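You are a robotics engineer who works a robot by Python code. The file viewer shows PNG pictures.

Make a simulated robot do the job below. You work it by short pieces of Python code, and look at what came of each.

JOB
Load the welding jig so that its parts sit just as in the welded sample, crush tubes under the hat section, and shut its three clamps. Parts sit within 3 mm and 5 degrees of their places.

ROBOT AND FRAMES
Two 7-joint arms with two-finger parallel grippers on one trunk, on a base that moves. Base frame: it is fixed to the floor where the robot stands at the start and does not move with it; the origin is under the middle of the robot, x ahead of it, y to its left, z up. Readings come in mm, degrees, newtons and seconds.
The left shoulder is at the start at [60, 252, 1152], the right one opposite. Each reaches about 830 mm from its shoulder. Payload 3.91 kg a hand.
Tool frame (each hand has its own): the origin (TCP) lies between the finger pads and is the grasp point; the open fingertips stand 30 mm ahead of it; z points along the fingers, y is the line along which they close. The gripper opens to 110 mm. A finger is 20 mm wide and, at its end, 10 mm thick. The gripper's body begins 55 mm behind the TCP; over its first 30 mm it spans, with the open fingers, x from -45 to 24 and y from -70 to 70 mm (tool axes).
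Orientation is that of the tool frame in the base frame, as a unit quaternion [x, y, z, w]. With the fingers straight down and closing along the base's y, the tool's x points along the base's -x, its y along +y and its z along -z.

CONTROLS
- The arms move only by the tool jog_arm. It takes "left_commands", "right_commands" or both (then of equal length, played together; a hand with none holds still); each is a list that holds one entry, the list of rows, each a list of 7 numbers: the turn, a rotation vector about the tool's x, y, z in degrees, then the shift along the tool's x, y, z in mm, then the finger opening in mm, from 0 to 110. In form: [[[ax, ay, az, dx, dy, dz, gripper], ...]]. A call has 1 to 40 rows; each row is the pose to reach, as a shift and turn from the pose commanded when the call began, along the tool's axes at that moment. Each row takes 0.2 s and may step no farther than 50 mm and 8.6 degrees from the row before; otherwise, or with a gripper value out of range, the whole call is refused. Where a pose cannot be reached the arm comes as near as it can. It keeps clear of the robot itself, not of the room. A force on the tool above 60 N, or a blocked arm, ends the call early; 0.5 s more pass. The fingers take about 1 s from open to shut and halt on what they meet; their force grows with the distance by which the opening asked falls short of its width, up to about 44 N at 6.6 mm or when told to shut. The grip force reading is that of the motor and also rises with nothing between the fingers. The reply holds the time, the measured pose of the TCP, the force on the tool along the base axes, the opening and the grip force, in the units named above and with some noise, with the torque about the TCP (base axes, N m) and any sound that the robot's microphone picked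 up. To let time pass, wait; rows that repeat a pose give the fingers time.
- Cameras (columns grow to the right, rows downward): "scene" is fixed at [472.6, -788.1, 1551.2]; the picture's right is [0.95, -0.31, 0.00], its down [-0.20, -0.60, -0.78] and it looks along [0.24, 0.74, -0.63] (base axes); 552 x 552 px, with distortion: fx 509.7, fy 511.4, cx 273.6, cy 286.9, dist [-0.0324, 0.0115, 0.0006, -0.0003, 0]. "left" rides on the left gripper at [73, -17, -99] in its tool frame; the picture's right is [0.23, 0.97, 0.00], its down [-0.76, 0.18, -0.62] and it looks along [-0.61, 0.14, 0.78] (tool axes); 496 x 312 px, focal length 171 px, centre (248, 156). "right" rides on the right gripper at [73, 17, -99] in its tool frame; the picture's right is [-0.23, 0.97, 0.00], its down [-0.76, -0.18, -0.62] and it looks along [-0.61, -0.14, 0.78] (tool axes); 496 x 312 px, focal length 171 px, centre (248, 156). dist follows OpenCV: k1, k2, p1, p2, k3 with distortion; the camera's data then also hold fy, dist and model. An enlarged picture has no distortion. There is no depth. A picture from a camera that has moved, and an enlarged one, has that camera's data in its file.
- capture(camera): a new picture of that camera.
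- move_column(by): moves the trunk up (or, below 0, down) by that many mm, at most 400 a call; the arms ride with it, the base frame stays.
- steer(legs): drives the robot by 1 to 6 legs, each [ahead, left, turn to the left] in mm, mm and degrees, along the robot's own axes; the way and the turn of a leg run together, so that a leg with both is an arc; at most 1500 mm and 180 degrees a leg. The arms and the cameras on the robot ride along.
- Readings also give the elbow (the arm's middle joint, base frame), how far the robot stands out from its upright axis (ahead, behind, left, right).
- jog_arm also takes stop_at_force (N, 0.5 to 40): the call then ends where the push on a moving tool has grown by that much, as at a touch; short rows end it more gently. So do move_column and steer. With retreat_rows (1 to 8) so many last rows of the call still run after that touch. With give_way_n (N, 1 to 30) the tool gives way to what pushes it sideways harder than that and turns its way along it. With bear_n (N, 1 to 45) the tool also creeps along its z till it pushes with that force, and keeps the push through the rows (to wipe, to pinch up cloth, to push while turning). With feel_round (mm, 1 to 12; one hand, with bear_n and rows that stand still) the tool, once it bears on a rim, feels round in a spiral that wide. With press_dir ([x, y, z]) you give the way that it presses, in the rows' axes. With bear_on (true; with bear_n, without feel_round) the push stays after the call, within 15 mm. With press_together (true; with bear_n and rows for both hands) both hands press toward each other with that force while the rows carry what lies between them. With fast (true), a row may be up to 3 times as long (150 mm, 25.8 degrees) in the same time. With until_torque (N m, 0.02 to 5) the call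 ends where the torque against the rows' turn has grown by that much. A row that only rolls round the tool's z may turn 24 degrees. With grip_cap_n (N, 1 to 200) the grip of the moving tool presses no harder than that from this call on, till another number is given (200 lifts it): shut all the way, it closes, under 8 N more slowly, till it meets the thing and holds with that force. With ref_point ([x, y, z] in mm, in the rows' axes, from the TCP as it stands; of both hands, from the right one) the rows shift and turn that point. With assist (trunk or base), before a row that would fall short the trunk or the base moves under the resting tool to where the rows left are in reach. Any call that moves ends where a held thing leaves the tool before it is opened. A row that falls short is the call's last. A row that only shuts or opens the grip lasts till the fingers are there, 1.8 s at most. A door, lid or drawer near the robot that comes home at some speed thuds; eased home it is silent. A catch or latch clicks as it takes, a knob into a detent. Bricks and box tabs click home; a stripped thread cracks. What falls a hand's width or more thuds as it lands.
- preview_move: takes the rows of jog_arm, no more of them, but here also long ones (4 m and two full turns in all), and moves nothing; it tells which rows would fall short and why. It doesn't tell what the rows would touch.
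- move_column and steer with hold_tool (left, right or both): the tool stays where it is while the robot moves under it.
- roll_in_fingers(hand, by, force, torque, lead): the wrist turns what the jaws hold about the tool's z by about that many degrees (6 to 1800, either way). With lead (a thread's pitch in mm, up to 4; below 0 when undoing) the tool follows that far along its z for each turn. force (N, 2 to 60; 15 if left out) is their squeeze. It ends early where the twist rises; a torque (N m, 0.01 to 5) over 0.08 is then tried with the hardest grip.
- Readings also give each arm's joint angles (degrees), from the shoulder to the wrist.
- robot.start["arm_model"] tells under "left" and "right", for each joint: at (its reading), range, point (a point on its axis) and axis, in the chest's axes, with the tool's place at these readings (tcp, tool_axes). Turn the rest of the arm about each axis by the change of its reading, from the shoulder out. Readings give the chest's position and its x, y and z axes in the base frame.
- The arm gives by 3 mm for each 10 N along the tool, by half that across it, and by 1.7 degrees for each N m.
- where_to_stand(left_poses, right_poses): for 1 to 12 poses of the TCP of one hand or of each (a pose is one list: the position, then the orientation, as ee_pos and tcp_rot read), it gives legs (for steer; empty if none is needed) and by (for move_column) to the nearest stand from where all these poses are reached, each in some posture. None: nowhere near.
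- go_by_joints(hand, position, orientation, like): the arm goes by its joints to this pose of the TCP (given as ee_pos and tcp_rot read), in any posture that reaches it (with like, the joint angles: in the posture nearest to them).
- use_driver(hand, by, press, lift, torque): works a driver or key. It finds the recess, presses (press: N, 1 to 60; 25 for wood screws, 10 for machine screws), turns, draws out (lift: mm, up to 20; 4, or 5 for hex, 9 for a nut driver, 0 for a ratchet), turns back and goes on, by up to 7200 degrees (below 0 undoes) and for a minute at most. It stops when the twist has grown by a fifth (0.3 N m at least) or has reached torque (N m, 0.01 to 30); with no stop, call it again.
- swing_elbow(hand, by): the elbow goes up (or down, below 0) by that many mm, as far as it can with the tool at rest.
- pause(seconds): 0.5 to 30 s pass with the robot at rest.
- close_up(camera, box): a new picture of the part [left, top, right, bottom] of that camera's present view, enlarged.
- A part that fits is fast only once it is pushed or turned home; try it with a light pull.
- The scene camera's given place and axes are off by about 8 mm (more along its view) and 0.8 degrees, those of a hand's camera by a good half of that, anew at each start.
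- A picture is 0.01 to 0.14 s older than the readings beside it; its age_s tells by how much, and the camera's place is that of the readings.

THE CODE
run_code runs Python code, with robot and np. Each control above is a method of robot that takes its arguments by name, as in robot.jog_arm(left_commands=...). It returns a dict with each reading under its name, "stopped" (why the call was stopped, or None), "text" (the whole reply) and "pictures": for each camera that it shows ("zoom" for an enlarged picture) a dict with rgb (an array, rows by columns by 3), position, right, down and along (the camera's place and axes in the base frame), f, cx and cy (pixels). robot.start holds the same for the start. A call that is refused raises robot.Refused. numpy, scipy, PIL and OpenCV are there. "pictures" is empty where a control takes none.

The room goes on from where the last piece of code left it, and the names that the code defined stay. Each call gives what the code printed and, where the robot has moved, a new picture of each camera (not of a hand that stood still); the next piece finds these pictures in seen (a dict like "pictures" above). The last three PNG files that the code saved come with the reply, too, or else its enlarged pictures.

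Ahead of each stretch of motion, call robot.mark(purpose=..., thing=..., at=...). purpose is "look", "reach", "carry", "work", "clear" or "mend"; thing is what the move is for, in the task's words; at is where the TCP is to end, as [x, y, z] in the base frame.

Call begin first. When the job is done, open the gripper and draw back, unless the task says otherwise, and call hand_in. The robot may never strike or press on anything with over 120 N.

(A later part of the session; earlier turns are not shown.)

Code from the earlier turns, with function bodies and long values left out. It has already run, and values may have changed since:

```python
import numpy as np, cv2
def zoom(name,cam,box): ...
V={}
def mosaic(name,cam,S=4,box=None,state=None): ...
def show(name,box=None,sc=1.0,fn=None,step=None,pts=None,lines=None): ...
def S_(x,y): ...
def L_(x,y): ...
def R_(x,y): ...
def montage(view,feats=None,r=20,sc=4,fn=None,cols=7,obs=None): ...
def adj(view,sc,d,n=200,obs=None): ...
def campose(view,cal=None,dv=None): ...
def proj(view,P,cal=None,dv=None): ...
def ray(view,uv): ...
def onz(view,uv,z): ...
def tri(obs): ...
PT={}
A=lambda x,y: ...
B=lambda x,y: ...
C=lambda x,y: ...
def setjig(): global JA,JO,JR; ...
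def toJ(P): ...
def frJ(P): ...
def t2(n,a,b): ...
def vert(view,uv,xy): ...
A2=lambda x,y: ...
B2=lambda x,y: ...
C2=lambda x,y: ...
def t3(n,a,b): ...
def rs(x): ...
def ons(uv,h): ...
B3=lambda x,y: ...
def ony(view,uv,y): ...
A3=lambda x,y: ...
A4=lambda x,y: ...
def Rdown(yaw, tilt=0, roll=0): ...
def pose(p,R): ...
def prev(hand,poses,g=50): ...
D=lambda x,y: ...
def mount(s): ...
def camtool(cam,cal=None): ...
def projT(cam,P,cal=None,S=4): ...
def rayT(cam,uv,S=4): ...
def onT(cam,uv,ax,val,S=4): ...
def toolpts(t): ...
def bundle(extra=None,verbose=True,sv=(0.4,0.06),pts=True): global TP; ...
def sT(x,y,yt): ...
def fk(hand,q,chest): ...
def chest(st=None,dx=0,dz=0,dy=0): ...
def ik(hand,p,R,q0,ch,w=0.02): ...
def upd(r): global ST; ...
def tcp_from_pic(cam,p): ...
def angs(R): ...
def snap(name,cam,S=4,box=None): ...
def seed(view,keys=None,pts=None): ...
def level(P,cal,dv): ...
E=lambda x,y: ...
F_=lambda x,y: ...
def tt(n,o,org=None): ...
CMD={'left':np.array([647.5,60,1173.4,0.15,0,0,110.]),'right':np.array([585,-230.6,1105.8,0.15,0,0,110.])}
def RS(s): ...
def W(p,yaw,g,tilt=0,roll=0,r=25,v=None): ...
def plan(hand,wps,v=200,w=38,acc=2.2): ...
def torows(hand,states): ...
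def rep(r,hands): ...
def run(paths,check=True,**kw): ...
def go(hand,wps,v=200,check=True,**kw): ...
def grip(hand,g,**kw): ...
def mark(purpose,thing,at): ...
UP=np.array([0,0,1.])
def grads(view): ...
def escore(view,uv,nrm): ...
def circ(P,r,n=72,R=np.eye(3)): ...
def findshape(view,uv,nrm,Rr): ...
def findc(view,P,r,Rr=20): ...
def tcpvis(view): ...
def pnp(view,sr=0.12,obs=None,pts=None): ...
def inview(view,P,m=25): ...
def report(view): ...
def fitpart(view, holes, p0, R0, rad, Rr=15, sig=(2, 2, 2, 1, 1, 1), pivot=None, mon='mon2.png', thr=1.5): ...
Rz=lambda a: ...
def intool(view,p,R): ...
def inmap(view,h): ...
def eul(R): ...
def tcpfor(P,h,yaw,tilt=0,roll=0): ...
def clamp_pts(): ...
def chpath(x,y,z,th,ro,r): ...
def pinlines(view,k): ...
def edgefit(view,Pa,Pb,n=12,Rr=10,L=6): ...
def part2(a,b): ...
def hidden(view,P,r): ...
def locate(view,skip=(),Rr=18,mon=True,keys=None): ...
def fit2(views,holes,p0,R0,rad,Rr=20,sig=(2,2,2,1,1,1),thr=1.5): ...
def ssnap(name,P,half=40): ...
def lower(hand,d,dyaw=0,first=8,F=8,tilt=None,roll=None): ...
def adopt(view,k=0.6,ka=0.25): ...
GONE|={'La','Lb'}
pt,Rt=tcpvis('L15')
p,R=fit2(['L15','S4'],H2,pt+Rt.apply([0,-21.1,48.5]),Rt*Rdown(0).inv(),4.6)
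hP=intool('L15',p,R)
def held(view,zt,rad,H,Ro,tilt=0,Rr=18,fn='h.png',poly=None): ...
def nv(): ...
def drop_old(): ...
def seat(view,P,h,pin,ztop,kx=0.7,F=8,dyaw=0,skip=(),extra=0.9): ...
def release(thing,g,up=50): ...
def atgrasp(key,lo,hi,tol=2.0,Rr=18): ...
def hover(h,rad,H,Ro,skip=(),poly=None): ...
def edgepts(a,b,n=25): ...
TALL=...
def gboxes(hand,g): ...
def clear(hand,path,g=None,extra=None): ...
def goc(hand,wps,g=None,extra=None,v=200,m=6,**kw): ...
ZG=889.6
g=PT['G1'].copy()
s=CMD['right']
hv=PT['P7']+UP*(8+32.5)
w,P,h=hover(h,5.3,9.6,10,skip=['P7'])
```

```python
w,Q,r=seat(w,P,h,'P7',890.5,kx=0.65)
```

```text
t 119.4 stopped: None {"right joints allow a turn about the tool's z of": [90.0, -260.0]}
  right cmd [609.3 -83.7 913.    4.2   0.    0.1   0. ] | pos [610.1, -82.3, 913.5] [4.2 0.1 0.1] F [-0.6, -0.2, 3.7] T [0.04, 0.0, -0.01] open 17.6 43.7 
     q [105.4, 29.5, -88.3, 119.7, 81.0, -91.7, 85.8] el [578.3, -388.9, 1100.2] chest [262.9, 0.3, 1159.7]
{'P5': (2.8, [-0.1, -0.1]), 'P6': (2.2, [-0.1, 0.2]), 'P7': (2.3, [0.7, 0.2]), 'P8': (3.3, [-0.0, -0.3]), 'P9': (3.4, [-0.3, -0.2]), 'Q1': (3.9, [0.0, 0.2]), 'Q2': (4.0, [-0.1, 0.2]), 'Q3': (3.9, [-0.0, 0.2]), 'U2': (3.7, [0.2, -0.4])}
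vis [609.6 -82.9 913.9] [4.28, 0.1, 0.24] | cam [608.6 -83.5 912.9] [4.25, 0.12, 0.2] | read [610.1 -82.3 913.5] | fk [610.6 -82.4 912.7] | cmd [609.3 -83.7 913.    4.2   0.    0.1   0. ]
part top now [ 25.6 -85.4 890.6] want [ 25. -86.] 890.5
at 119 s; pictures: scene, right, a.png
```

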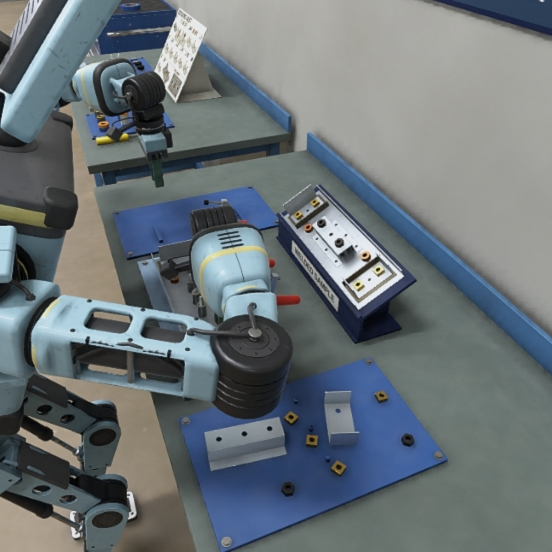

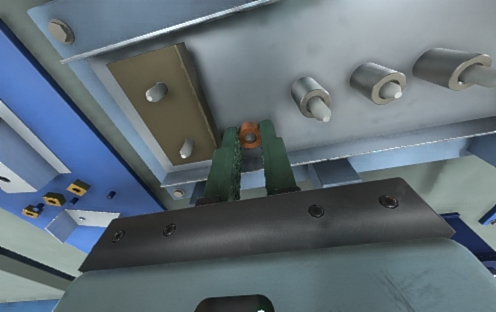

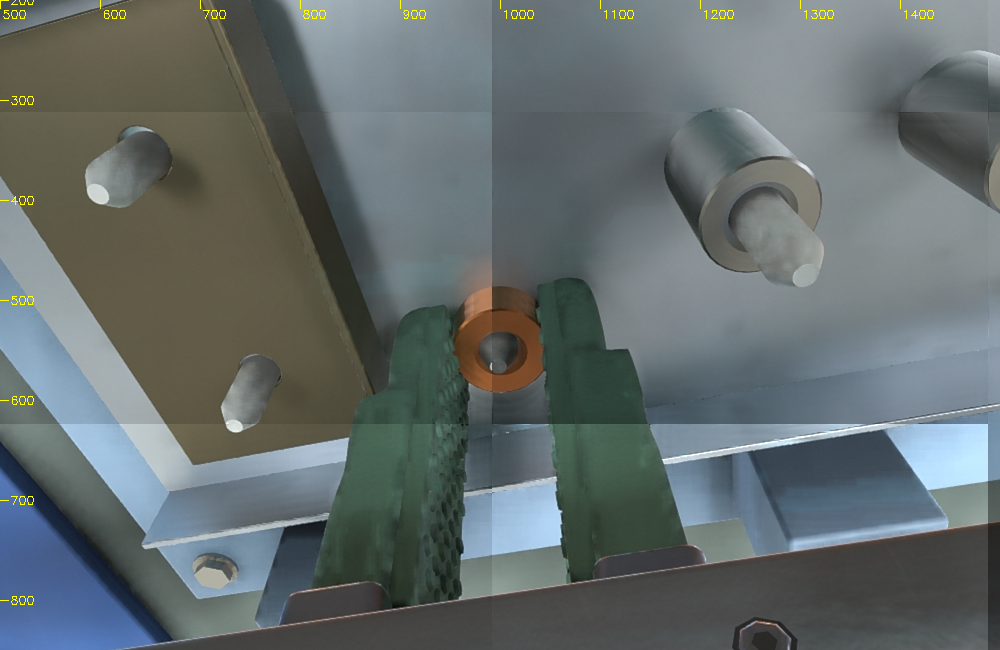

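```python
CMD['right'][:2]+=0.5*(tcpvis(w)[0][:2]-CMD['right'][:2])
release('copper ring',25)
cH,aH=part2('H1','H3'); g=PT['H2']+UP*11; print(cH,aH); mark('reach','hat section',g); s=CMD['right']
goc('right',[W(s[:3]+UP*38,JA,25,r=16),W(frJ([2,-116,952]),JA,30,r=16),W(g+UP*52,aH,52,r=26),W(g,aH,50,v=90)])
h=atgrasp('H2',32,39); GONE|={'H1','H3'}; TALL.pop('hattray')
hv=frJ([0,0,937+h[2]]); mark('carry','hat section',[*hv[:2],922])
goc('right',[W(g+UP*66,aH,0,r=30),W(frJ([-6,-130,978]),JA+62,0,r=50),W([*hv[:2],978],JA+90,0,r=18),W(hv,JA+90,0,v=100)],g=36,extra={'hat':([0,0,26],[60,34,15])})
w=nv(); snap(w,'right'); locate(w,skip=['P4','P5','P6'],mon=False)
pt,Rt=tcpvis(w); H3={'a':[-40,0,0],'b':[0,0,0],'c':[40,0,0]}
p,R=fit2([w],H3,pt+Rt.apply(h*[1,0,1]),Rt*Rdown(0).inv(),4.55,sig=(1.5,1,.4,.5,.5,.7)); hP=intool(w,p,R); print(hP[0])
show(w,[0,0,1984,936],0.6,'a.png')
```

```text
t 120.4 stopped: None {'left_mean force': [-0.06, -0.04, 0.02], 'right_mean force': [-0.22, 0.13, 0.42], "right joints allow a turn about the tool's z of": [90.0, -260.0]}
  right cmd [609.4 -83.3 913.    4.2   0.    0.1  25. ] | pos [610.2, -82.3, 913.5] [4.2 0.1 0.1] F [0.9, -0.3, 0.7] T [0.0, 0.01, 0.0] open 24.5 0.1 
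     q [105.4, 29.5, -88.2, 119.7, 81.0, -91.8, 85.8] el [578.3, -388.9, 1100.2] chest [263.0, 0.3, 1159.6]
[ 584.  -335.3  886.8] -4.244769358492654
clear {'clamps': (9.6, 'box', [11.0, -106.0, 950.0]), 'pins': (12.0, 'f-', [25.0, -85.0, 915.0]), 'flange': (19.2, 'f-', [25.0, -85.0, 922.0]), 'lips': (2.7, 'f-', [24.0, -86.0, 928.0]), 'hattray': (6.8, 'f-', [-19.0, -335.0, 898.0])}
t 123.2 stopped: None {"right joints allow a turn about the tool's z of": [110.0, -230.0]}
  right cmd [ 584.  -335.4  897.8   -4.2    0.     0.    50. ] | pos [584.5, -334.2, 896.1] [-4.2 -0.1  0.2] F [-0.1, 1.0, -0.3] T [0.0, -0.01, -0.01] open 51.2 0.0 
     q [99.5, 76.4, -85.9, 131.1, 79.5, -84.0, 59.4] el [384.3, -568.5, 1123.1] chest [263.1, 0.3, 1159.5]
{'H1': (3.8, [-0.2, 0.0]), 'H2': (3.8, [0.0, 0.0]), 'H3': (3.6, [0.3, -0.1])}
vis [ 583.4 -335.2  897. ] [-4.19, -0.16, 0.15] | cam [ 582.6 -335.7  896.1] [-4.27, -0.16, 0.15] | read [ 584.5 -334.2  896.1] | fk [ 584.6 -334.9  895.8] | cmd [ 584.  -335.4  897.8   -4.2    0.     0.    50. ]
part in tool [-0.5 -0.1 10.2]
t 124.2 stopped: None {'left_mean force': [0.03, -0.13, 0.16], 'right_mean force': [0.08, -0.08, -0.09], "right joints allow a turn about the tool's z of": [110.0, -230.0]}
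  right cmd [ 583.7 -335.3  897.4   -4.2   -0.     0.     0. ] | pos [584.5, -334.0, 896.2] [-4.2 -0.2  0.2] F [0.2, -0.4, -0.6] T [0.0, 0.02, 0.02] open 35.4 43.7 
     q [99.5, 76.4, -85.9, 131.1, 79.5, -84.0, 59.5] el [384.3, -568.5, 1123.1] chest [263.1, 0.3, 1159.5]
clear {'clamps': (14.6, 'body', [-6.0, -129.0, 977.0]), 'pins': (0.0, 'hat', [0.0, 0.0, 953.0]), 'flange': (21.3, 'hat', [0.0, 0.0, 947.0])}
Traceback (most recent call last):
  File "code65", line 8, in <module>
    goc('right',[W(g+UP*66,aH,0,r=30),W(frJ([-6,-130,978]),JA+62,0,r=50),W([*hv[:2],978],JA+90,0,r=18),W(hv,JA+90,0,v=100)],g=36,extra={'hat':([0,0,26],[60,34,15])})
    ~~~^^^^^^^^^^^^^^^^^^^^^^^^^^^^^^^^^^^^^^^^^^^^^^^^^^^^^^^^^^^^^^^^^^^^^^^^^^^^^^^^^^^^^^^^^^^^^^^^^^^^^^^^^^^^^^^^^^^^^^^^^^^^^^^^^^^^^^^^^^^^^^^^^^^^^^^^^^^^^^
  File "code60", line 22, in goc
    p=plan(hand,wps,v); c=clear(hand,p,g,extra); assert c['clamps'][0]>m and c['stand'][0]>10 and min(a[0] for a in c.values())>0.8
                                                        ^^^^^^^^^^^^^^^^^^^^^^^^^^^^^^^^^^^^^^^^^^^^^^^^^^^^^^^^^^^^^^^^^^^^^^^^^^^
AssertionError
at 124 s; pictures: scene, right, 632_zoom.png, 633_zoom.png, 634_zoom.png
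```

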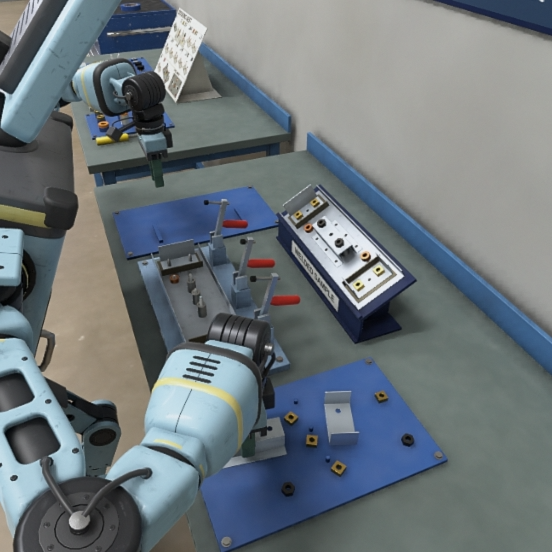

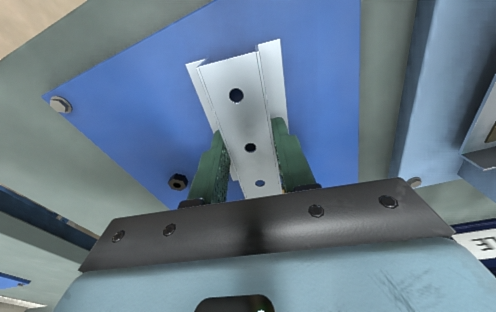

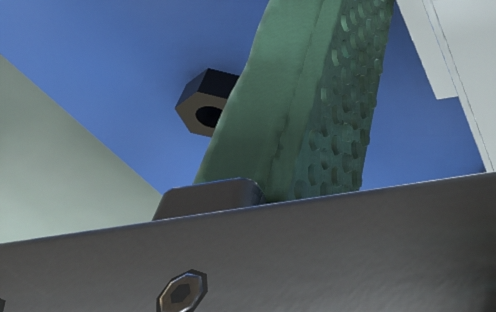

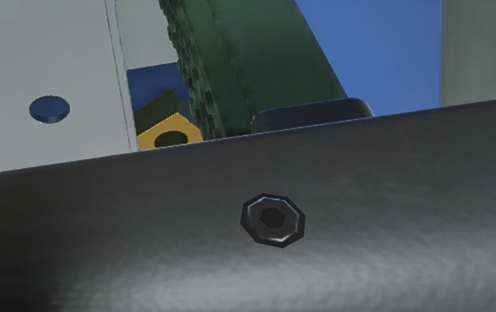

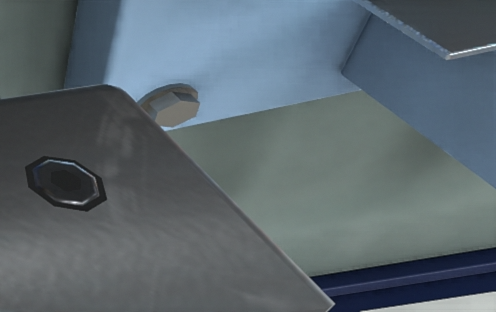

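```python
goc('right',[W(g+UP*66,aH,0,r=30),W(frJ([-6,-130,978]),JA+62,0,r=50),W([*hv[:2],978],JA+90,0,r=18),W(hv,JA+90,0,v=100)],g=36,extra={'hat+':([0,25,26],[60,9,15]),'hat-':([0,-25,26],[60,9,15]),'top':([0,0,11],[60,18,1])})
w=nv(); snap(w,'right'); locate(w,skip=['P4','P5','P6'],mon=True)
pt,Rt=tcpvis(w); H3={'a':[-40,0,0],'b':[0,0,0],'c':[40,0,0]}
p,R=fit2([w],H3,pt+Rt.apply(h*[1,0,1]),Rt*Rdown(0).inv(),4.55,sig=(1.5,1,.4,.5,.5,.7)); hP=intool(w,p,R); print(hP[0])
show(w,[0,0,1984,936],0.7,'a.png')
```

```text
clear {'clamps': (14.6, 'body', [-6.0, -129.0, 977.0]), 'pins': (8.3, 'top', [0.0, 0.0, 947.0]), 'flange': (21.3, 'hat-', [0.0, 0.0, 947.0])}
t 128.3 stopped: None {"right joints allow a turn about the tool's z of": [170.0, -180.0]}
  right cmd [578.5   0.2 947.2  94.1   0.    0.    0. ] | pos [579.4, 0.1, 948.3] [94.  -0.4 -0.1] F [-0.4, 0.0, -2.1] T [0.01, -0.03, 0.01] open 35.4 43.9 
     q [109.1, 14.9, -86.6, 116.1, 85.3, -93.9, 6.9] el [607.8, -307.5, 1119.1] chest [263.2, 0.5, 1159.3]
{'P7': (2.8, [-0.0, -0.0])}
vis [580.2  -0.9 947.1] [94.04, -0.44, -0.03] | cam [579.8  -0.4 947. ] [94.04, -0.45, -0.04] | read [579.4   0.1 948.3] | fk [580.3   0.3 946.7] | cmd [578.5   0.2 947.2  94.1   0.    0.    0. ]
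R19 a 3.2 4.28; R19 b 3.5 4.55; R19 c 3.4 4.55; 
 x [-0.26, -0.17, 0.12, -0.0, -0.02, -0.14] res [-0.   0.3  0.1 -0.6 -0.1  0.2]
 part at [  1.8  -0.8 937. ] [93.9, -0.46, 0.03]
[-0.3 -0.2 10.1]
at 128 s; pictures: scene, right, mon.png, mon2.png, a.png
```

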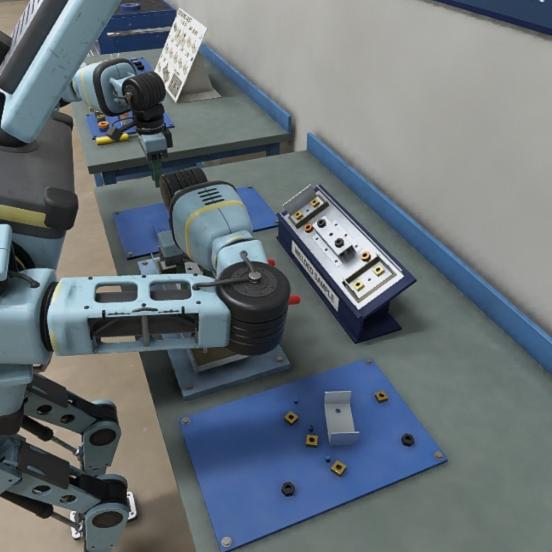

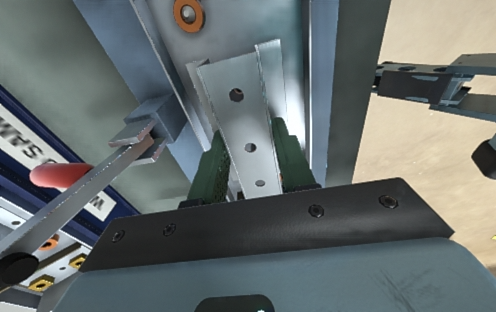

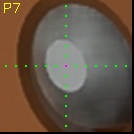

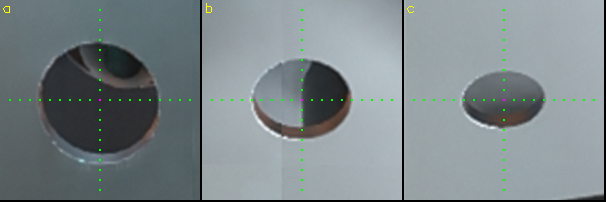

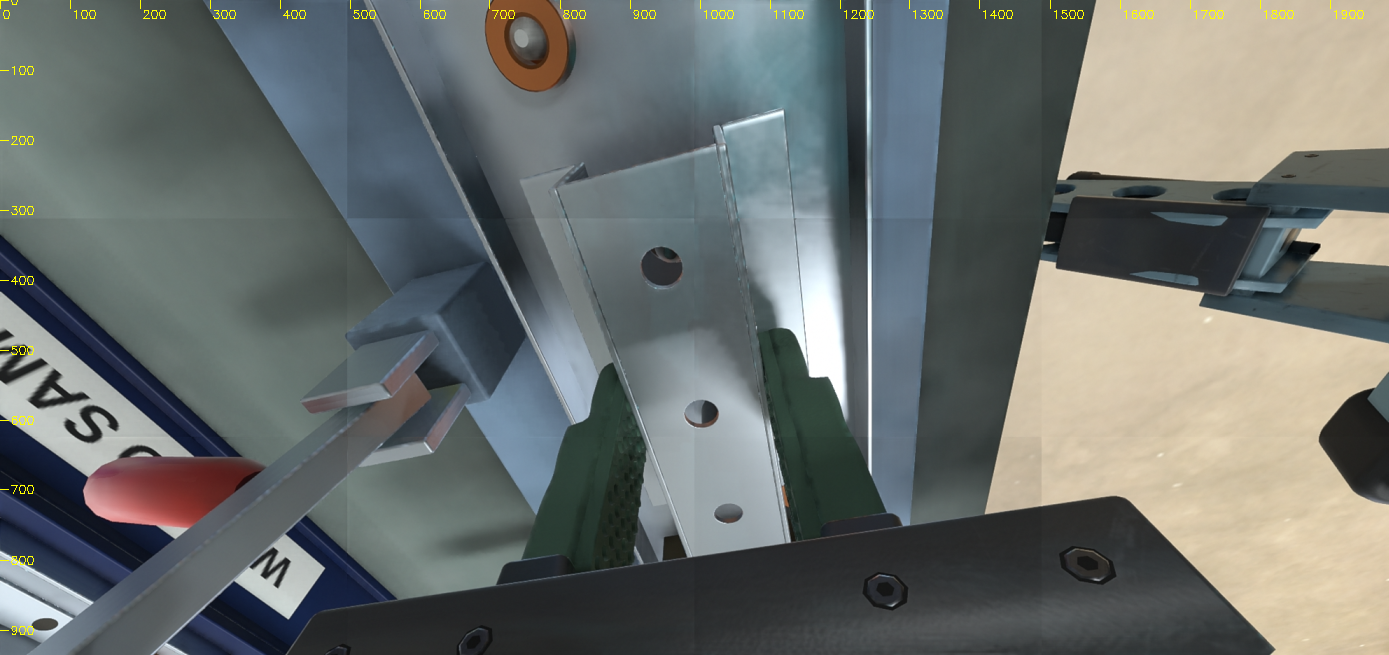

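```python
adopt(w,0.6)
r=lower('right',JR@[-1.45,0.6,910.0-p[2]],0.15,first=5,tilt=0.1)
w=nv(); snap(w,'right'); locate(w,mon=False)
pp,RR=inmap(w,hP); print(toJ(pp),eul(RR))
show(w,[500,0,1500,850],1,'a.png')
```

```text
t 130.4 stopped: None {"right joints allow a turn about the tool's z of": [170.0, -180.0]}
  right cmd [578.1   0.  920.1  94.2   0.1  -0.    0. ] | pos [579.5, 1.1, 922.2] [93.9 -0.1  0.2] F [-0.4, -0.8, 1.2] T [0.22, 0.06, -0.01] open 35.4 44.0 
     q [107.1, 14.7, -89.8, 115.6, 81.9, -91.6, 6.8] el [610.0, -303.6, 1106.5] chest [261.9, 0.8, 1161.2]
{'P5': (1.9, [-0.1, -0.4]), 'P6': (1.8, [0.5, 0.2]), 'P7': (2.8, [-0.4, 0.1])}
vis [578.7  -0.5 921.6] [94.08, -0.02, 0.27] | cam [578.    0.8 920.1] [93.99, -0.13, 0.17] | read [579.5   1.1 922.2] | fk [578.4   1.8 920.9] | cmd [578.1   0.  920.1  94.2   0.1  -0.    0. ]
[  0.3  -0.4 911.5] [93.94, -0.04, -0.27]
at 130 s; pictures: scene, right, a.png
```

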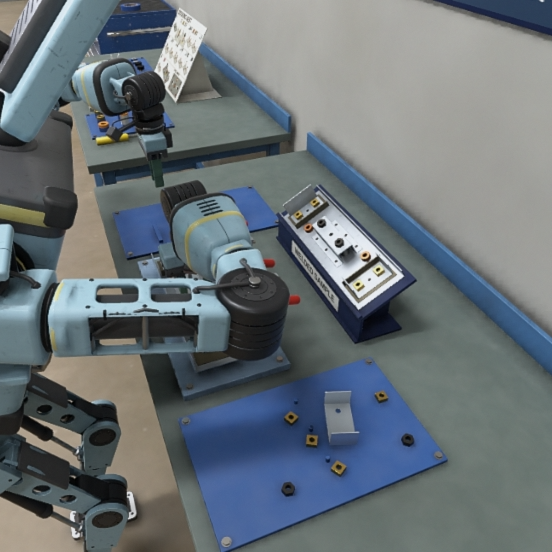

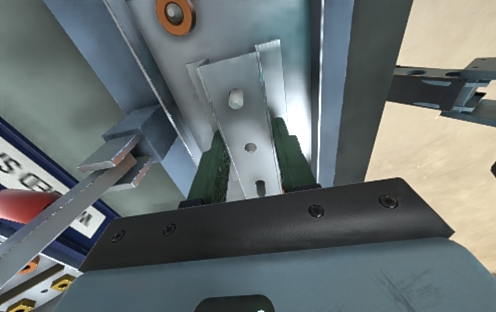

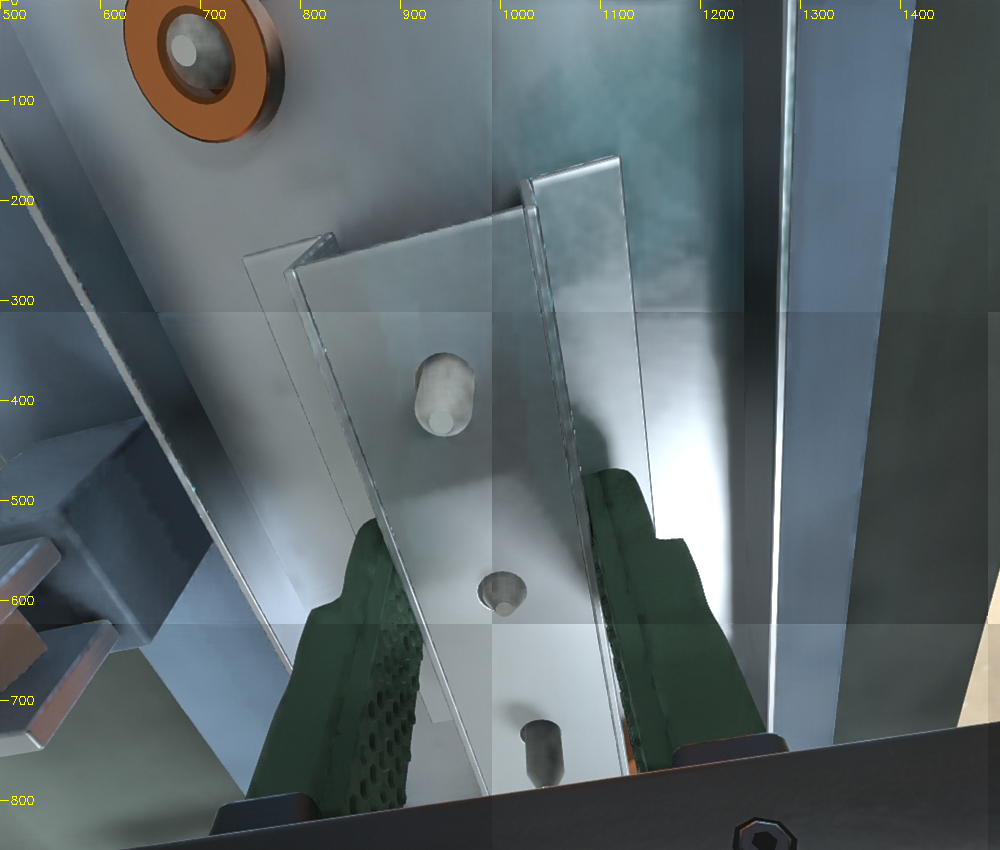

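```python
CMD['right'][:2]+=0.5*(tcpvis(w)[0][:2]-CMD['right'][:2])
release('hat section',46)
TALL['hat']=frJ(np.array(edgepts([-18,-60,911],[-18,60,911],40)+edgepts([18,-60,911],[18,60,911],40)))
cU,aU=part2('U2','U1'); yU=aU+90; g=cU+UP*48.2; print(cU,aU); mark('reach','U bracket',g); s=CMD['right']
goc('right',[W(s[:3]+UP*54,JA+90,48,r=18),W(frJ([-4,-235,972]),JA+105,70,r=45),W(g+UP*50,yU,98,r=25),W(g,yU,96,v=90)])
w=nv(); snap(w,'right'); locate(w,mon=False); pt,Rt=tcpvis(w); hU=Rt.inv().apply(cU-pt); print(hU)
show(w,[0,0,1984,936],0.6,'a.png')
```

```text
t 130.9 stopped: None {'left_mean force': [-0.16, 0.28, -0.15], 'right_mean force': [0.17, 0.08, 0.82], "right joints allow a turn about the tool's z of": [170.0, -180.0]}
  right cmd [578.4  -0.2 920.1  94.2   0.1  -0.   46. ] | pos [578.8, 1.2, 919.1] [94.   0.2 -0.2] F [-0.6, -0.1, -0.5] T [0.0, -0.01, -0.02] open 46.1 0.1 
     q [107.0, 14.5, -89.9, 115.3, 82.0, -91.8, 6.8] el [606.2, -306.1, 1106.0] chest [262.1, 0.9, 1161.1]
[ 743.7 -344.8  858.6] 73.65523158107877
clear {'clamps': (12.5, 'body', [-2.0, -128.0, 973.0]), 'pins': (22.8, 'f-', [-0.0, -0.0, 922.0]), 'flange': (20.0, 'f+', [-0.0, -0.0, 928.0]), 'Utray': (7.5, 'f-', [140.0, -356.0, 907.0]), 'hat': (4.8, 'f-', [-0.0, -0.0, 922.0])}
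t 135.1 stopped: None {"right joints allow a turn about the tool's z of": [300.0, -40.0]}
  right cmd [ 743.7 -344.8  906.8  163.7    0.     0.    96. ] | pos [742.9, -345.1, 907.1] [163.7  -0.1   0.1] F [0.6, 0.9, -0.6] T [0.05, -0.01, 0.04] open 97.0 0.1 
     q [105.2, 56.7, -85.0, 95.6, 84.2, -87.0, -124.9] el [485.9, -512.1, 1114.4] chest [262.8, -0.1, 1160.0]
{'Q1': (4.2, [-0.4, 0.4]), 'Q2': (4.3, [0.2, -0.1]), 'Q4': (3.7, [-0.1, 0.2]), 'U1': (4.0, [-0.1, -0.2]), 'U2': (4.1, [0.3, -0.3])}
vis [ 744.3 -344.9  908.1] [163.87, -0.11, 0.0] | cam [ 742.9 -345.1  906.7] [163.82, -0.11, -0.03] | read [ 742.9 -345.1  907.1] | fk [ 743.7 -343.7  907.9] | cmd [ 743.7 -344.8  906.8  163.7    0.     0.    96. ]
[-0.5  0.2 49.5]
at 135 s; pictures: scene, right, a.png
```

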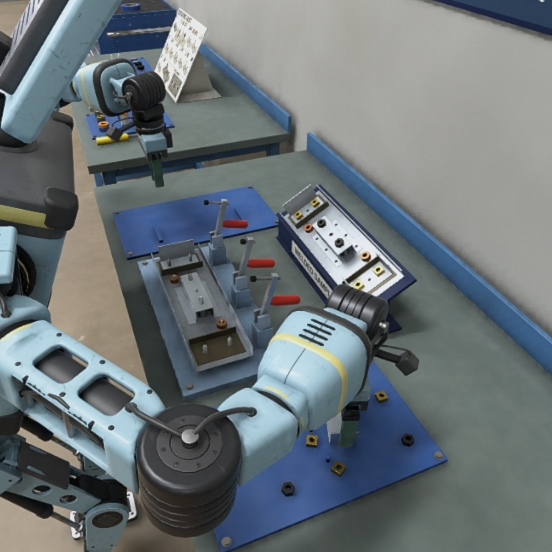

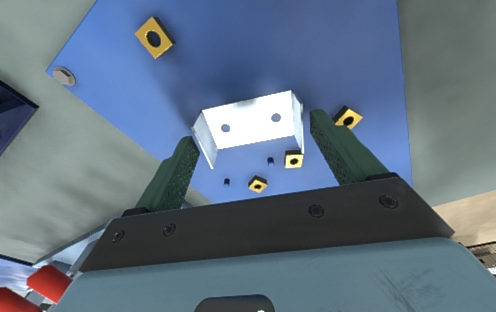

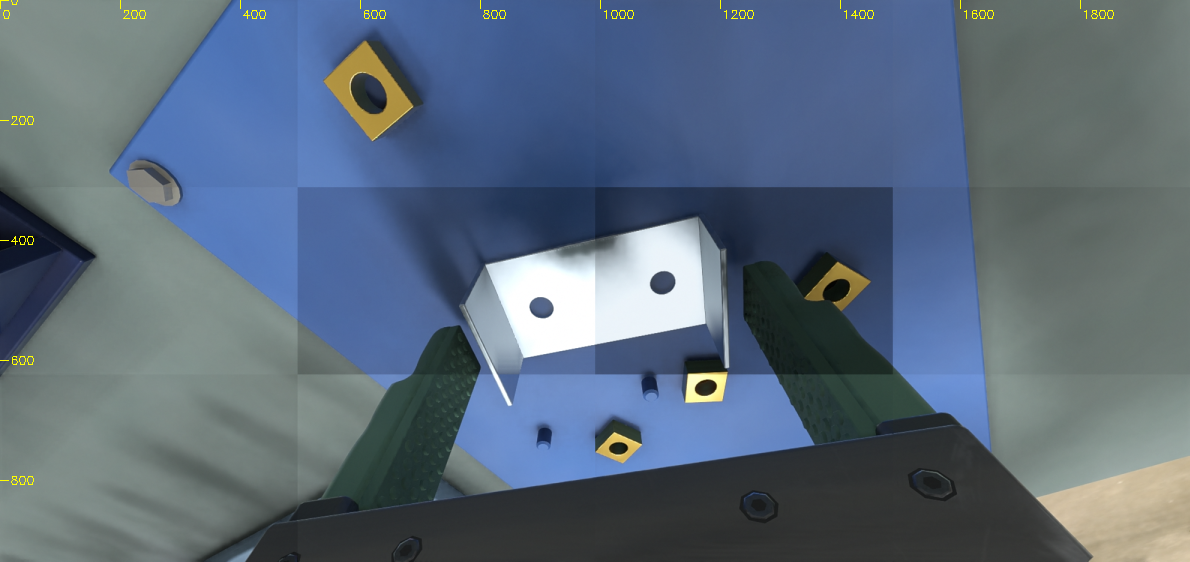

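```python
adopt(w,0.5); wU=w
r=grip('right',0); assert 76<r['right_opening']<85
GONE|={'U1','U2'}; TALL.pop('Utray')
hv=frJ([0,-140.4,912+hU[2]]); mark('carry','U bracket',[*hv[:2],934])
goc('right',[W(g+UP*56,yU,0,r=28),W(frJ([-2,-245,972]),JA+96,0,r=45),W(frJ([-2,-146,972]),JA+90,0,r=12),W(hv,JA+90,0,v=100)],g=81,extra={'U':([0,0,35],[22,41,16])})
w=nv(); snap(w,'right'); locate(w,skip=['P8','P9'],mon=True)
pt,Rt=tcpvis(w); H4={'a':[0,-24,0],'b':[0,24,0]}
p,R=fit2([w],H4,pt+Rt.apply(hU*[1,0,1]),Rt*Rdown(0).inv(),4.6,sig=(1.5,1,.4,.5,.5,.7)); hP=intool(w,p,R); print(hP[0])
show(w,[0,0,1984,936],0.7,'a.png')
```

```text
t 136.1 stopped: None {'left_mean force': [0.03, -0.07, 0.05], 'right_mean force': [0.08, 0.03, 0.34], "right joints allow a turn about the tool's z of": [300.0, -40.0]}
  right cmd [ 744.  -344.8  907.5  163.7   -0.     0.     0. ] | pos [743.2, -343.6, 907.4] [163.7  -0.1   0.1] F [0.2, 0.3, 0.1] T [0.02, 0.04, 0.02] open 80.9 44.1 
     q [105.1, 56.9, -85.0, 95.6, 84.1, -87.0, -125.0] el [485.4, -515.9, 1116.7] chest [262.8, 0.0, 1160.0]
clear {'clamps': (5.7, 'body', [0.0, -140.0, 962.0]), 'pins': (9.7, 'U', [0.0, -140.0, 962.0]), 'flange': (17.4, 'U', [0.0, -140.0, 962.0]), 'lips': (15.0, 'U', [0.0, -140.0, 962.0])}
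Traceback (most recent call last):
  File "code69", line 6, in <module>
    goc('right',[W(g+UP*56,yU,0,r=28),W(frJ([-2,-245,972]),JA+96,0,r=45),W(frJ([-2,-146,972]),JA+90,0,r=12),W(hv,JA+90,0,v=100)],g=81,extra={'U':([0,0,35],[22,41,16])})
    ~~~^^^^^^^^^^^^^^^^^^^^^^^^^^^^^^^^^^^^^^^^^^^^^^^^^^^^^^^^^^^^^^^^^^^^^^^^^^^^^^^^^^^^^^^^^^^^^^^^^^^^^^^^^^^^^^^^^^^^^^^^^^^^^^^^^^^^^^^^^^^^^^^^^^^^^^^^^^^^^^^^^
  File "code60", line 22, in goc
    p=plan(hand,wps,v); c=clear(hand,p,g,extra); assert c['clamps'][0]>m and c['stand'][0]>10 and min(a[0] for a in c.values())>0.8
                                                        ^^^^^^^^^^^^^^^^^^^^^^^^^^^^^^^^^^^^^^^^^^^^^^^^^^^^^^^^^^^^^^^^^^^^^^^^^^^
AssertionError
at 136 s; pictures: scene, right
```

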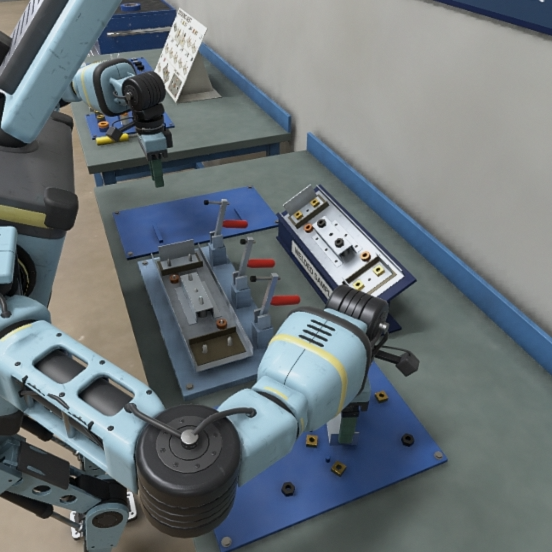

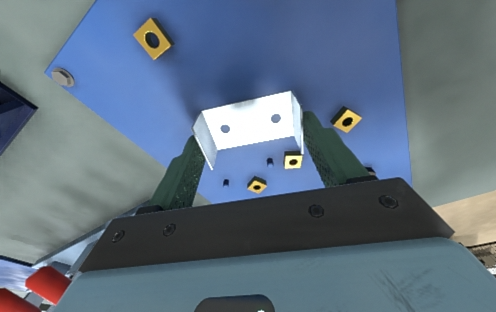

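```python
for n,(p_,y) in dict(pad=((62,151),-140),spend=((482,141),-140),barend=((407,93),-140),bar1=((384,120),-146),bar2=((459,118),-146),bar3=((226,668),-146),bar4=((301,648),-146),htip=((768,452),-140),h1=((400,467),-140),h2=((730,452),-140),ch1=((172,714),-152),ch2=((345,666),-152),ch3=((345,833),-152),ch4=((178,883),-152)).items(): print(n,ony('S0',A3(*p_),y))
for n,(p_,y) in dict(pad=((205,121),-18),barend=((341,75),-18),htip=((690,433),-18),h1=((350,436),-18)).items(): print(n,ony('S0',A4(*p_),y))
R3_=lambda x,y:[1620+x/3,590+y/3]
tt('left pad',[('S0',C(358,48)),('L0',B3(1224,573)),('L1',E(112,566))]);tt('left bar end',[('S0',A(959,211)),('L1',E(47,722)),('R0',R3_(897,857))])
print('bar low end',ony('R0',R3_(437,295),140),ony('L0',B3(1194,299),140),ony('L0',B3(597,224),-18))
tt('mid pad',[('S0',A4(205,121)),('L0',B3(505,541))])
print('handle dia',(537-398)/2.4*np.dot(frJ([130,-140,950])-campose('S0')[0],campose('S0')[1][:,2])/V['S0']['f'],'pad dia',(197-105)/2.4*np.dot(frJ([70,-140,1020])-campose('S0')[0],campose('S0')[1][:,2])/V['S0']['f'])
show('L1',[300,130,1300,520],1.5,'a.png')
```

```text
pad [  68.6 -140.  1023.2]
spend [ 122.6 -140.  1008.6]
barend [ 112.7 -140.  1018.9]
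bar1 [ 107.2 -146.  1020.7]
bar2 [ 117.  -146.  1018.2]
bar3 [  86.  -146.   939.9]
bar4 [  96.1 -146.   939.8]
htip [ 163.3 -140.   945.8]
h1 [ 112.  -140.   959.9]
h2 [ 157.9 -140.   947.5]
ch1 [  76.4 -152.   940.5]
ch2 [  99.7 -152.   940.6]
ch3 [  99.6 -152.   911.8]
ch4 [  76.7 -152.   911.3]
pad [  93.4  -18.  1016.4]
barend [ 112.6  -18.  1018.8]
htip [162.8 -18.  946. ]
h1 [112.3 -18.  959.6]
left pad [  69.1  139.4 1023.9] [[2.3, -0.8], [-0.4, -0.1], [1.6, -2.3]]
left bar end [ 112.2  139.6 1019.4] [[1.1, -0.1], [1.1, -1.4], [-0.3, 0.6]]
bar low end [ 79.7 140.  923. ] [ 80.8 140.  921.5] [ 80.5 -18.  922.8]
mid pad [  94.   -17.3 1016.4] [[0.8, -1.5], [-0.1, -1.0]]
handle dia 17.64027361813466 pad dia 10.899436511358605
at 136 s; pictures: a.png
```

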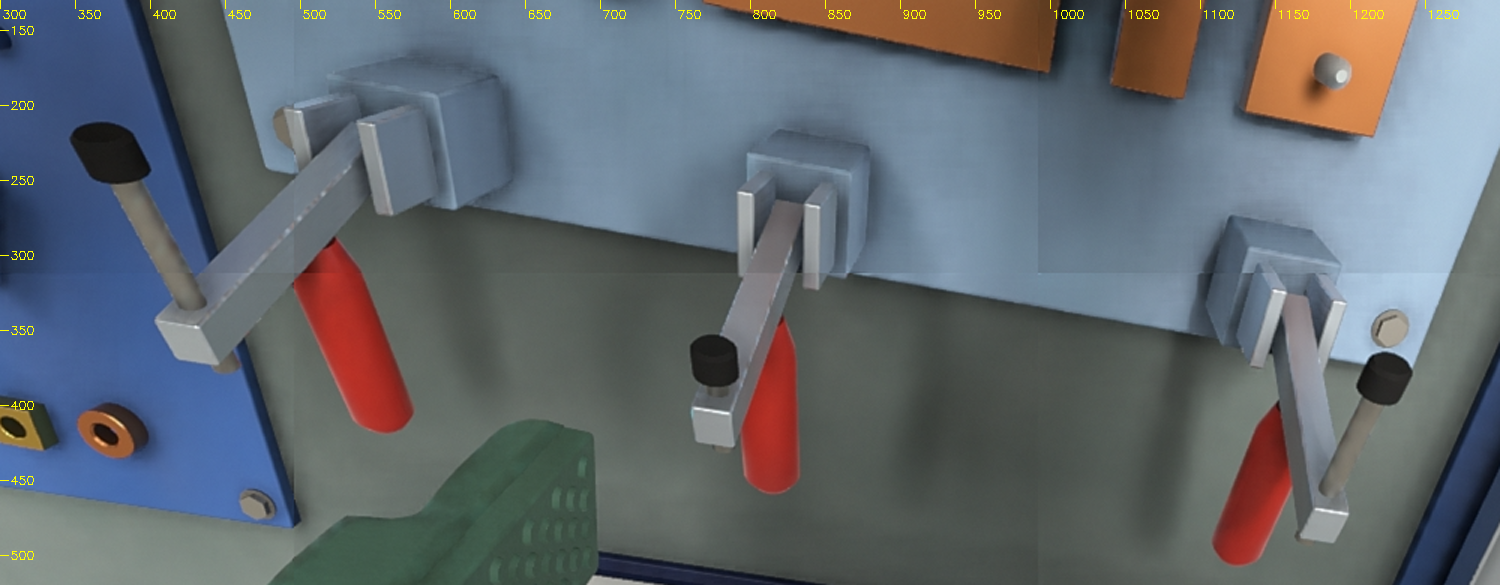

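```python
HG=np.array([88,0,927.5])
def clamp1(y,ang=105.2):
    L=17.7 if abs(y)<50 else 43.5; P=[]; a=np.radians(ang-90)
    u=np.array([np.sin(a),0,np.cos(a)]); n=np.array([u[2],0,-u[0]]); o=HG+[0,y,0]
    for dy in(-5.5,5.5):
        P+=[o+u*t+n*s+[0,dy,0] for t in np.linspace(0,95,20) for s in(-5,5)]
        P+=[o+u*(88+e)-n*s+[0,dy,0] for s in np.linspace(-12,L,10) for e in(-5.5,5.5)]
        P+=[o+u*(37.5+e)+n*s+[0,dy*1.6,0] for s in np.linspace(5,68,10) for e in(-9,9)]
        P+=[[x,y+2.2*dy,z] for x in(76,100) for z in(915,925,941)]+[[x,y+2.9*dy,z] for x in(72,104) for z in(880,895,911.5)]
    return frJ(np.array(P))
CLP=np.vstack([clamp1(y) for y in(140,-18,-140)])
goc('right',[W(g+UP*56,yU,0,r=28),W(frJ([-2,-245,972]),JA+96,0,r=45),W(frJ([-2,-146,972]),JA+90,0,r=12),W(hv,JA+90,0,v=100)],g=81,extra={'U':([0,0,35],[22,41,16])})
w=nv(); snap(w,'right'); locate(w,skip=['P8','P9'],mon=True)
pt,Rt=tcpvis(w); H4={'a':[0,-24,0],'b':[0,24,0]}
p,R=fit2([w],H4,pt+Rt.apply(hU*[1,0,1]),Rt*Rdown(0).inv(),4.6,sig=(1.5,1,.4,.5,.5,.7)); hP=intool(w,p,R); print(hP[0])
show(w,[0,0,1984,936],0.7,'a.png')
```

```text
clear {'clamps': (9.7, 'body', [0.0, -140.0, 962.0]), 'pins': (9.7, 'U', [0.0, -140.0, 962.0]), 'flange': (17.4, 'U', [0.0, -140.0, 962.0]), 'lips': (15.0, 'U', [0.0, -140.0, 962.0])}
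t 139.6 stopped: None {"right joints allow a turn about the tool's z of": [170.0, -160.0]}
  right cmd [ 588.6 -139.9  961.5   94.1    0.     0.     0. ] | pos [587.3, -138.6, 961.3] [94.1  0.1  0.2] F [-0.1, 0.0, -0.7] T [0.02, 0.0, 0.02] open 80.9 43.5 
     q [109.5, 40.5, -84.1, 129.8, 87.8, -94.5, -4.8] el [553.5, -444.4, 1126.4] chest [262.4, 1.0, 1160.7]
{'P7': (3.5, [-0.0, 0.1])}
vis [ 588.  -138.9  959.8] [94.01, 0.11, 0.13] | cam [ 586.8 -139.9  958.8] [94.02, 0.14, 0.11] | read [ 587.3 -138.6  961.3] | fk [ 588.  -138.2  960.5] | cmd [ 588.6 -139.9  961.5   94.1    0.     0.     0. ]
R22 a 3.6 4.6; R22 b 3.7 4.69; 
 x [0.55, -0.21, 0.16, -0.01, 0.0, -0.18] res [ 0.4 -0.1 -0.4 -0. ]
 part at [  -0.2 -138.4  910.4] [93.83, 0.11, -0.14]
[-1.1 -0.2 49.4]
at 140 s; pictures: scene, right, mon.png, mon2.png, a.png
```

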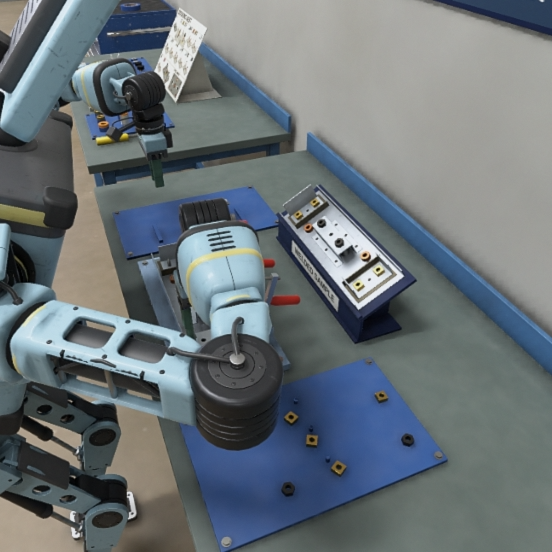

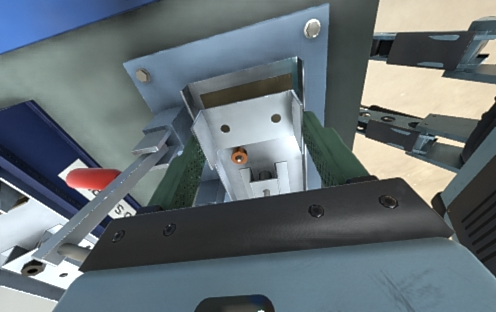

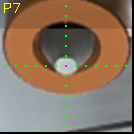

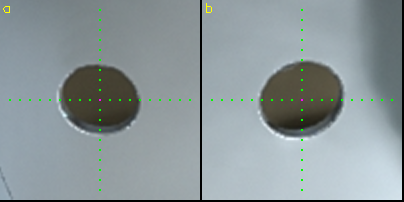

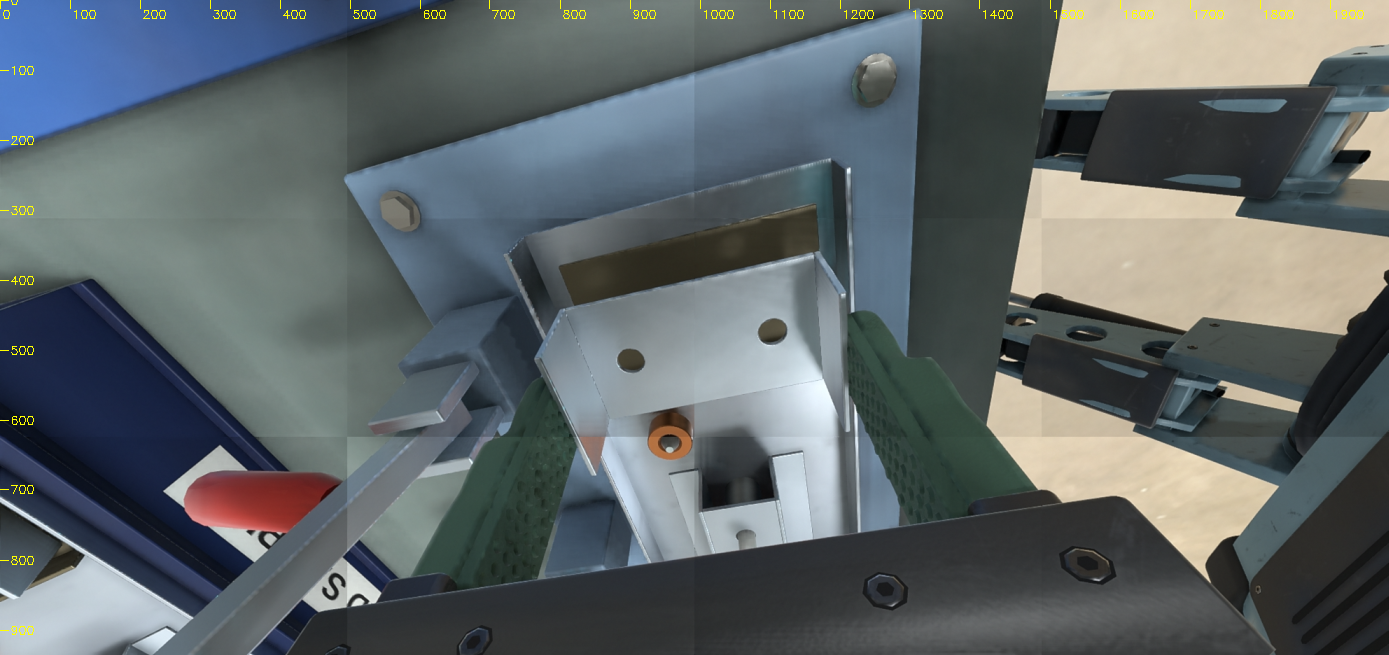

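```python
seed(w,['Jnr','Jfr']); montage(w,r=40,sc=4,fn='mon.png')
```

```text
at 140 s; pictures: mon.png
```

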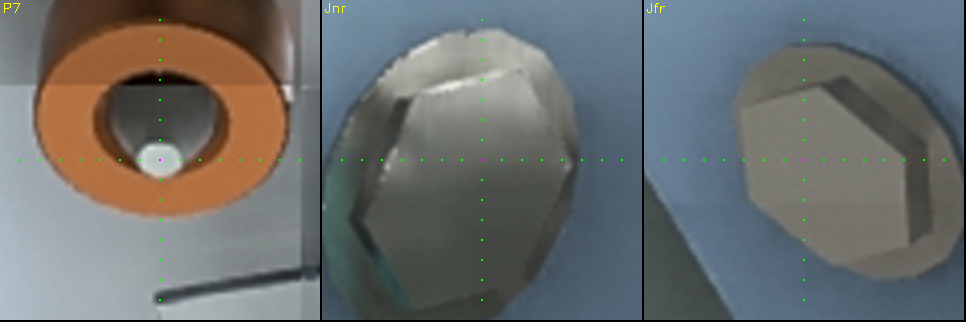

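```python
adj(w,4,dict(Jnr=(465,194),Jfr=(826,177)),n=320); print(pnp(w)); report(w)
p,R=inmap(w,hP); print(toJ(p),eul(R))
d=(frJ([0,-140,0])-p)*0.75; d[2]=884.0-p[2]; assert np.linalg.norm(d[:2])<2
adopt(w,0.5)
r=lower('right',d,0.15,first=5)
w=nv(); snap(w,'right'); locate(w,mon=False)
pp,RR=inmap(w,hP); print(toJ(pp),eul(RR))
show(w,[500,100,1500,850],1,'a.png')
```

```text
{'P7': [-0.0, 0.1], 'Jnr': [0.0, -0.1], 'Jfr': [-0.0, 0.0]}
vis [ 587.7 -140.3  961.5] [94.04, 0.13, 0.14] | cam [ 586.8 -139.9  958.8] [94.02, 0.14, 0.11] | read [ 587.3 -138.6  961.3] | fk [ 588.  -138.2  960.5] | cmd [ 588.6 -139.9  961.5   94.1    0.     0.     0. ]
[  -0.7 -139.8  912.1] [93.86, 0.13, -0.15]
t 141.6 stopped: None {"right joints allow a turn about the tool's z of": [180.0, -160.0]}
  right cmd [ 588.6 -140.2  933.4   94.2    0.     0.     0. ] | pos [589.7, -139.2, 932.7] [94.1  0.1  0.2] F [0.2, 0.6, -1.1] T [0.02, -0.04, -0.01] open 80.9 43.9 
     q [106.4, 40.6, -86.2, 129.4, 83.3, -92.7, -5.5] el [550.8, -446.0, 1108.7] chest [262.5, 1.1, 1160.7]
{'P7': (3.5, [0.1, 0.1]), 'P8': (2.2, [0.1, 0.2]), 'P9': (1.9, [-0.2, -0.3])}
vis [ 588.7 -140.5  933.7] [94.09, 0.1, 0.18] | cam [ 589.4 -141.   932.2] [94.1, 0.13, 0.21] | read [ 589.7 -139.2  932.7] | fk [ 589.  -138.   933.3] | cmd [ 588.6 -140.2  933.4   94.2    0.     0.     0. ]
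[   0.4 -140.   884.3] [93.9, 0.1, -0.19]
at 142 s; pictures: scene, right, a.png
```

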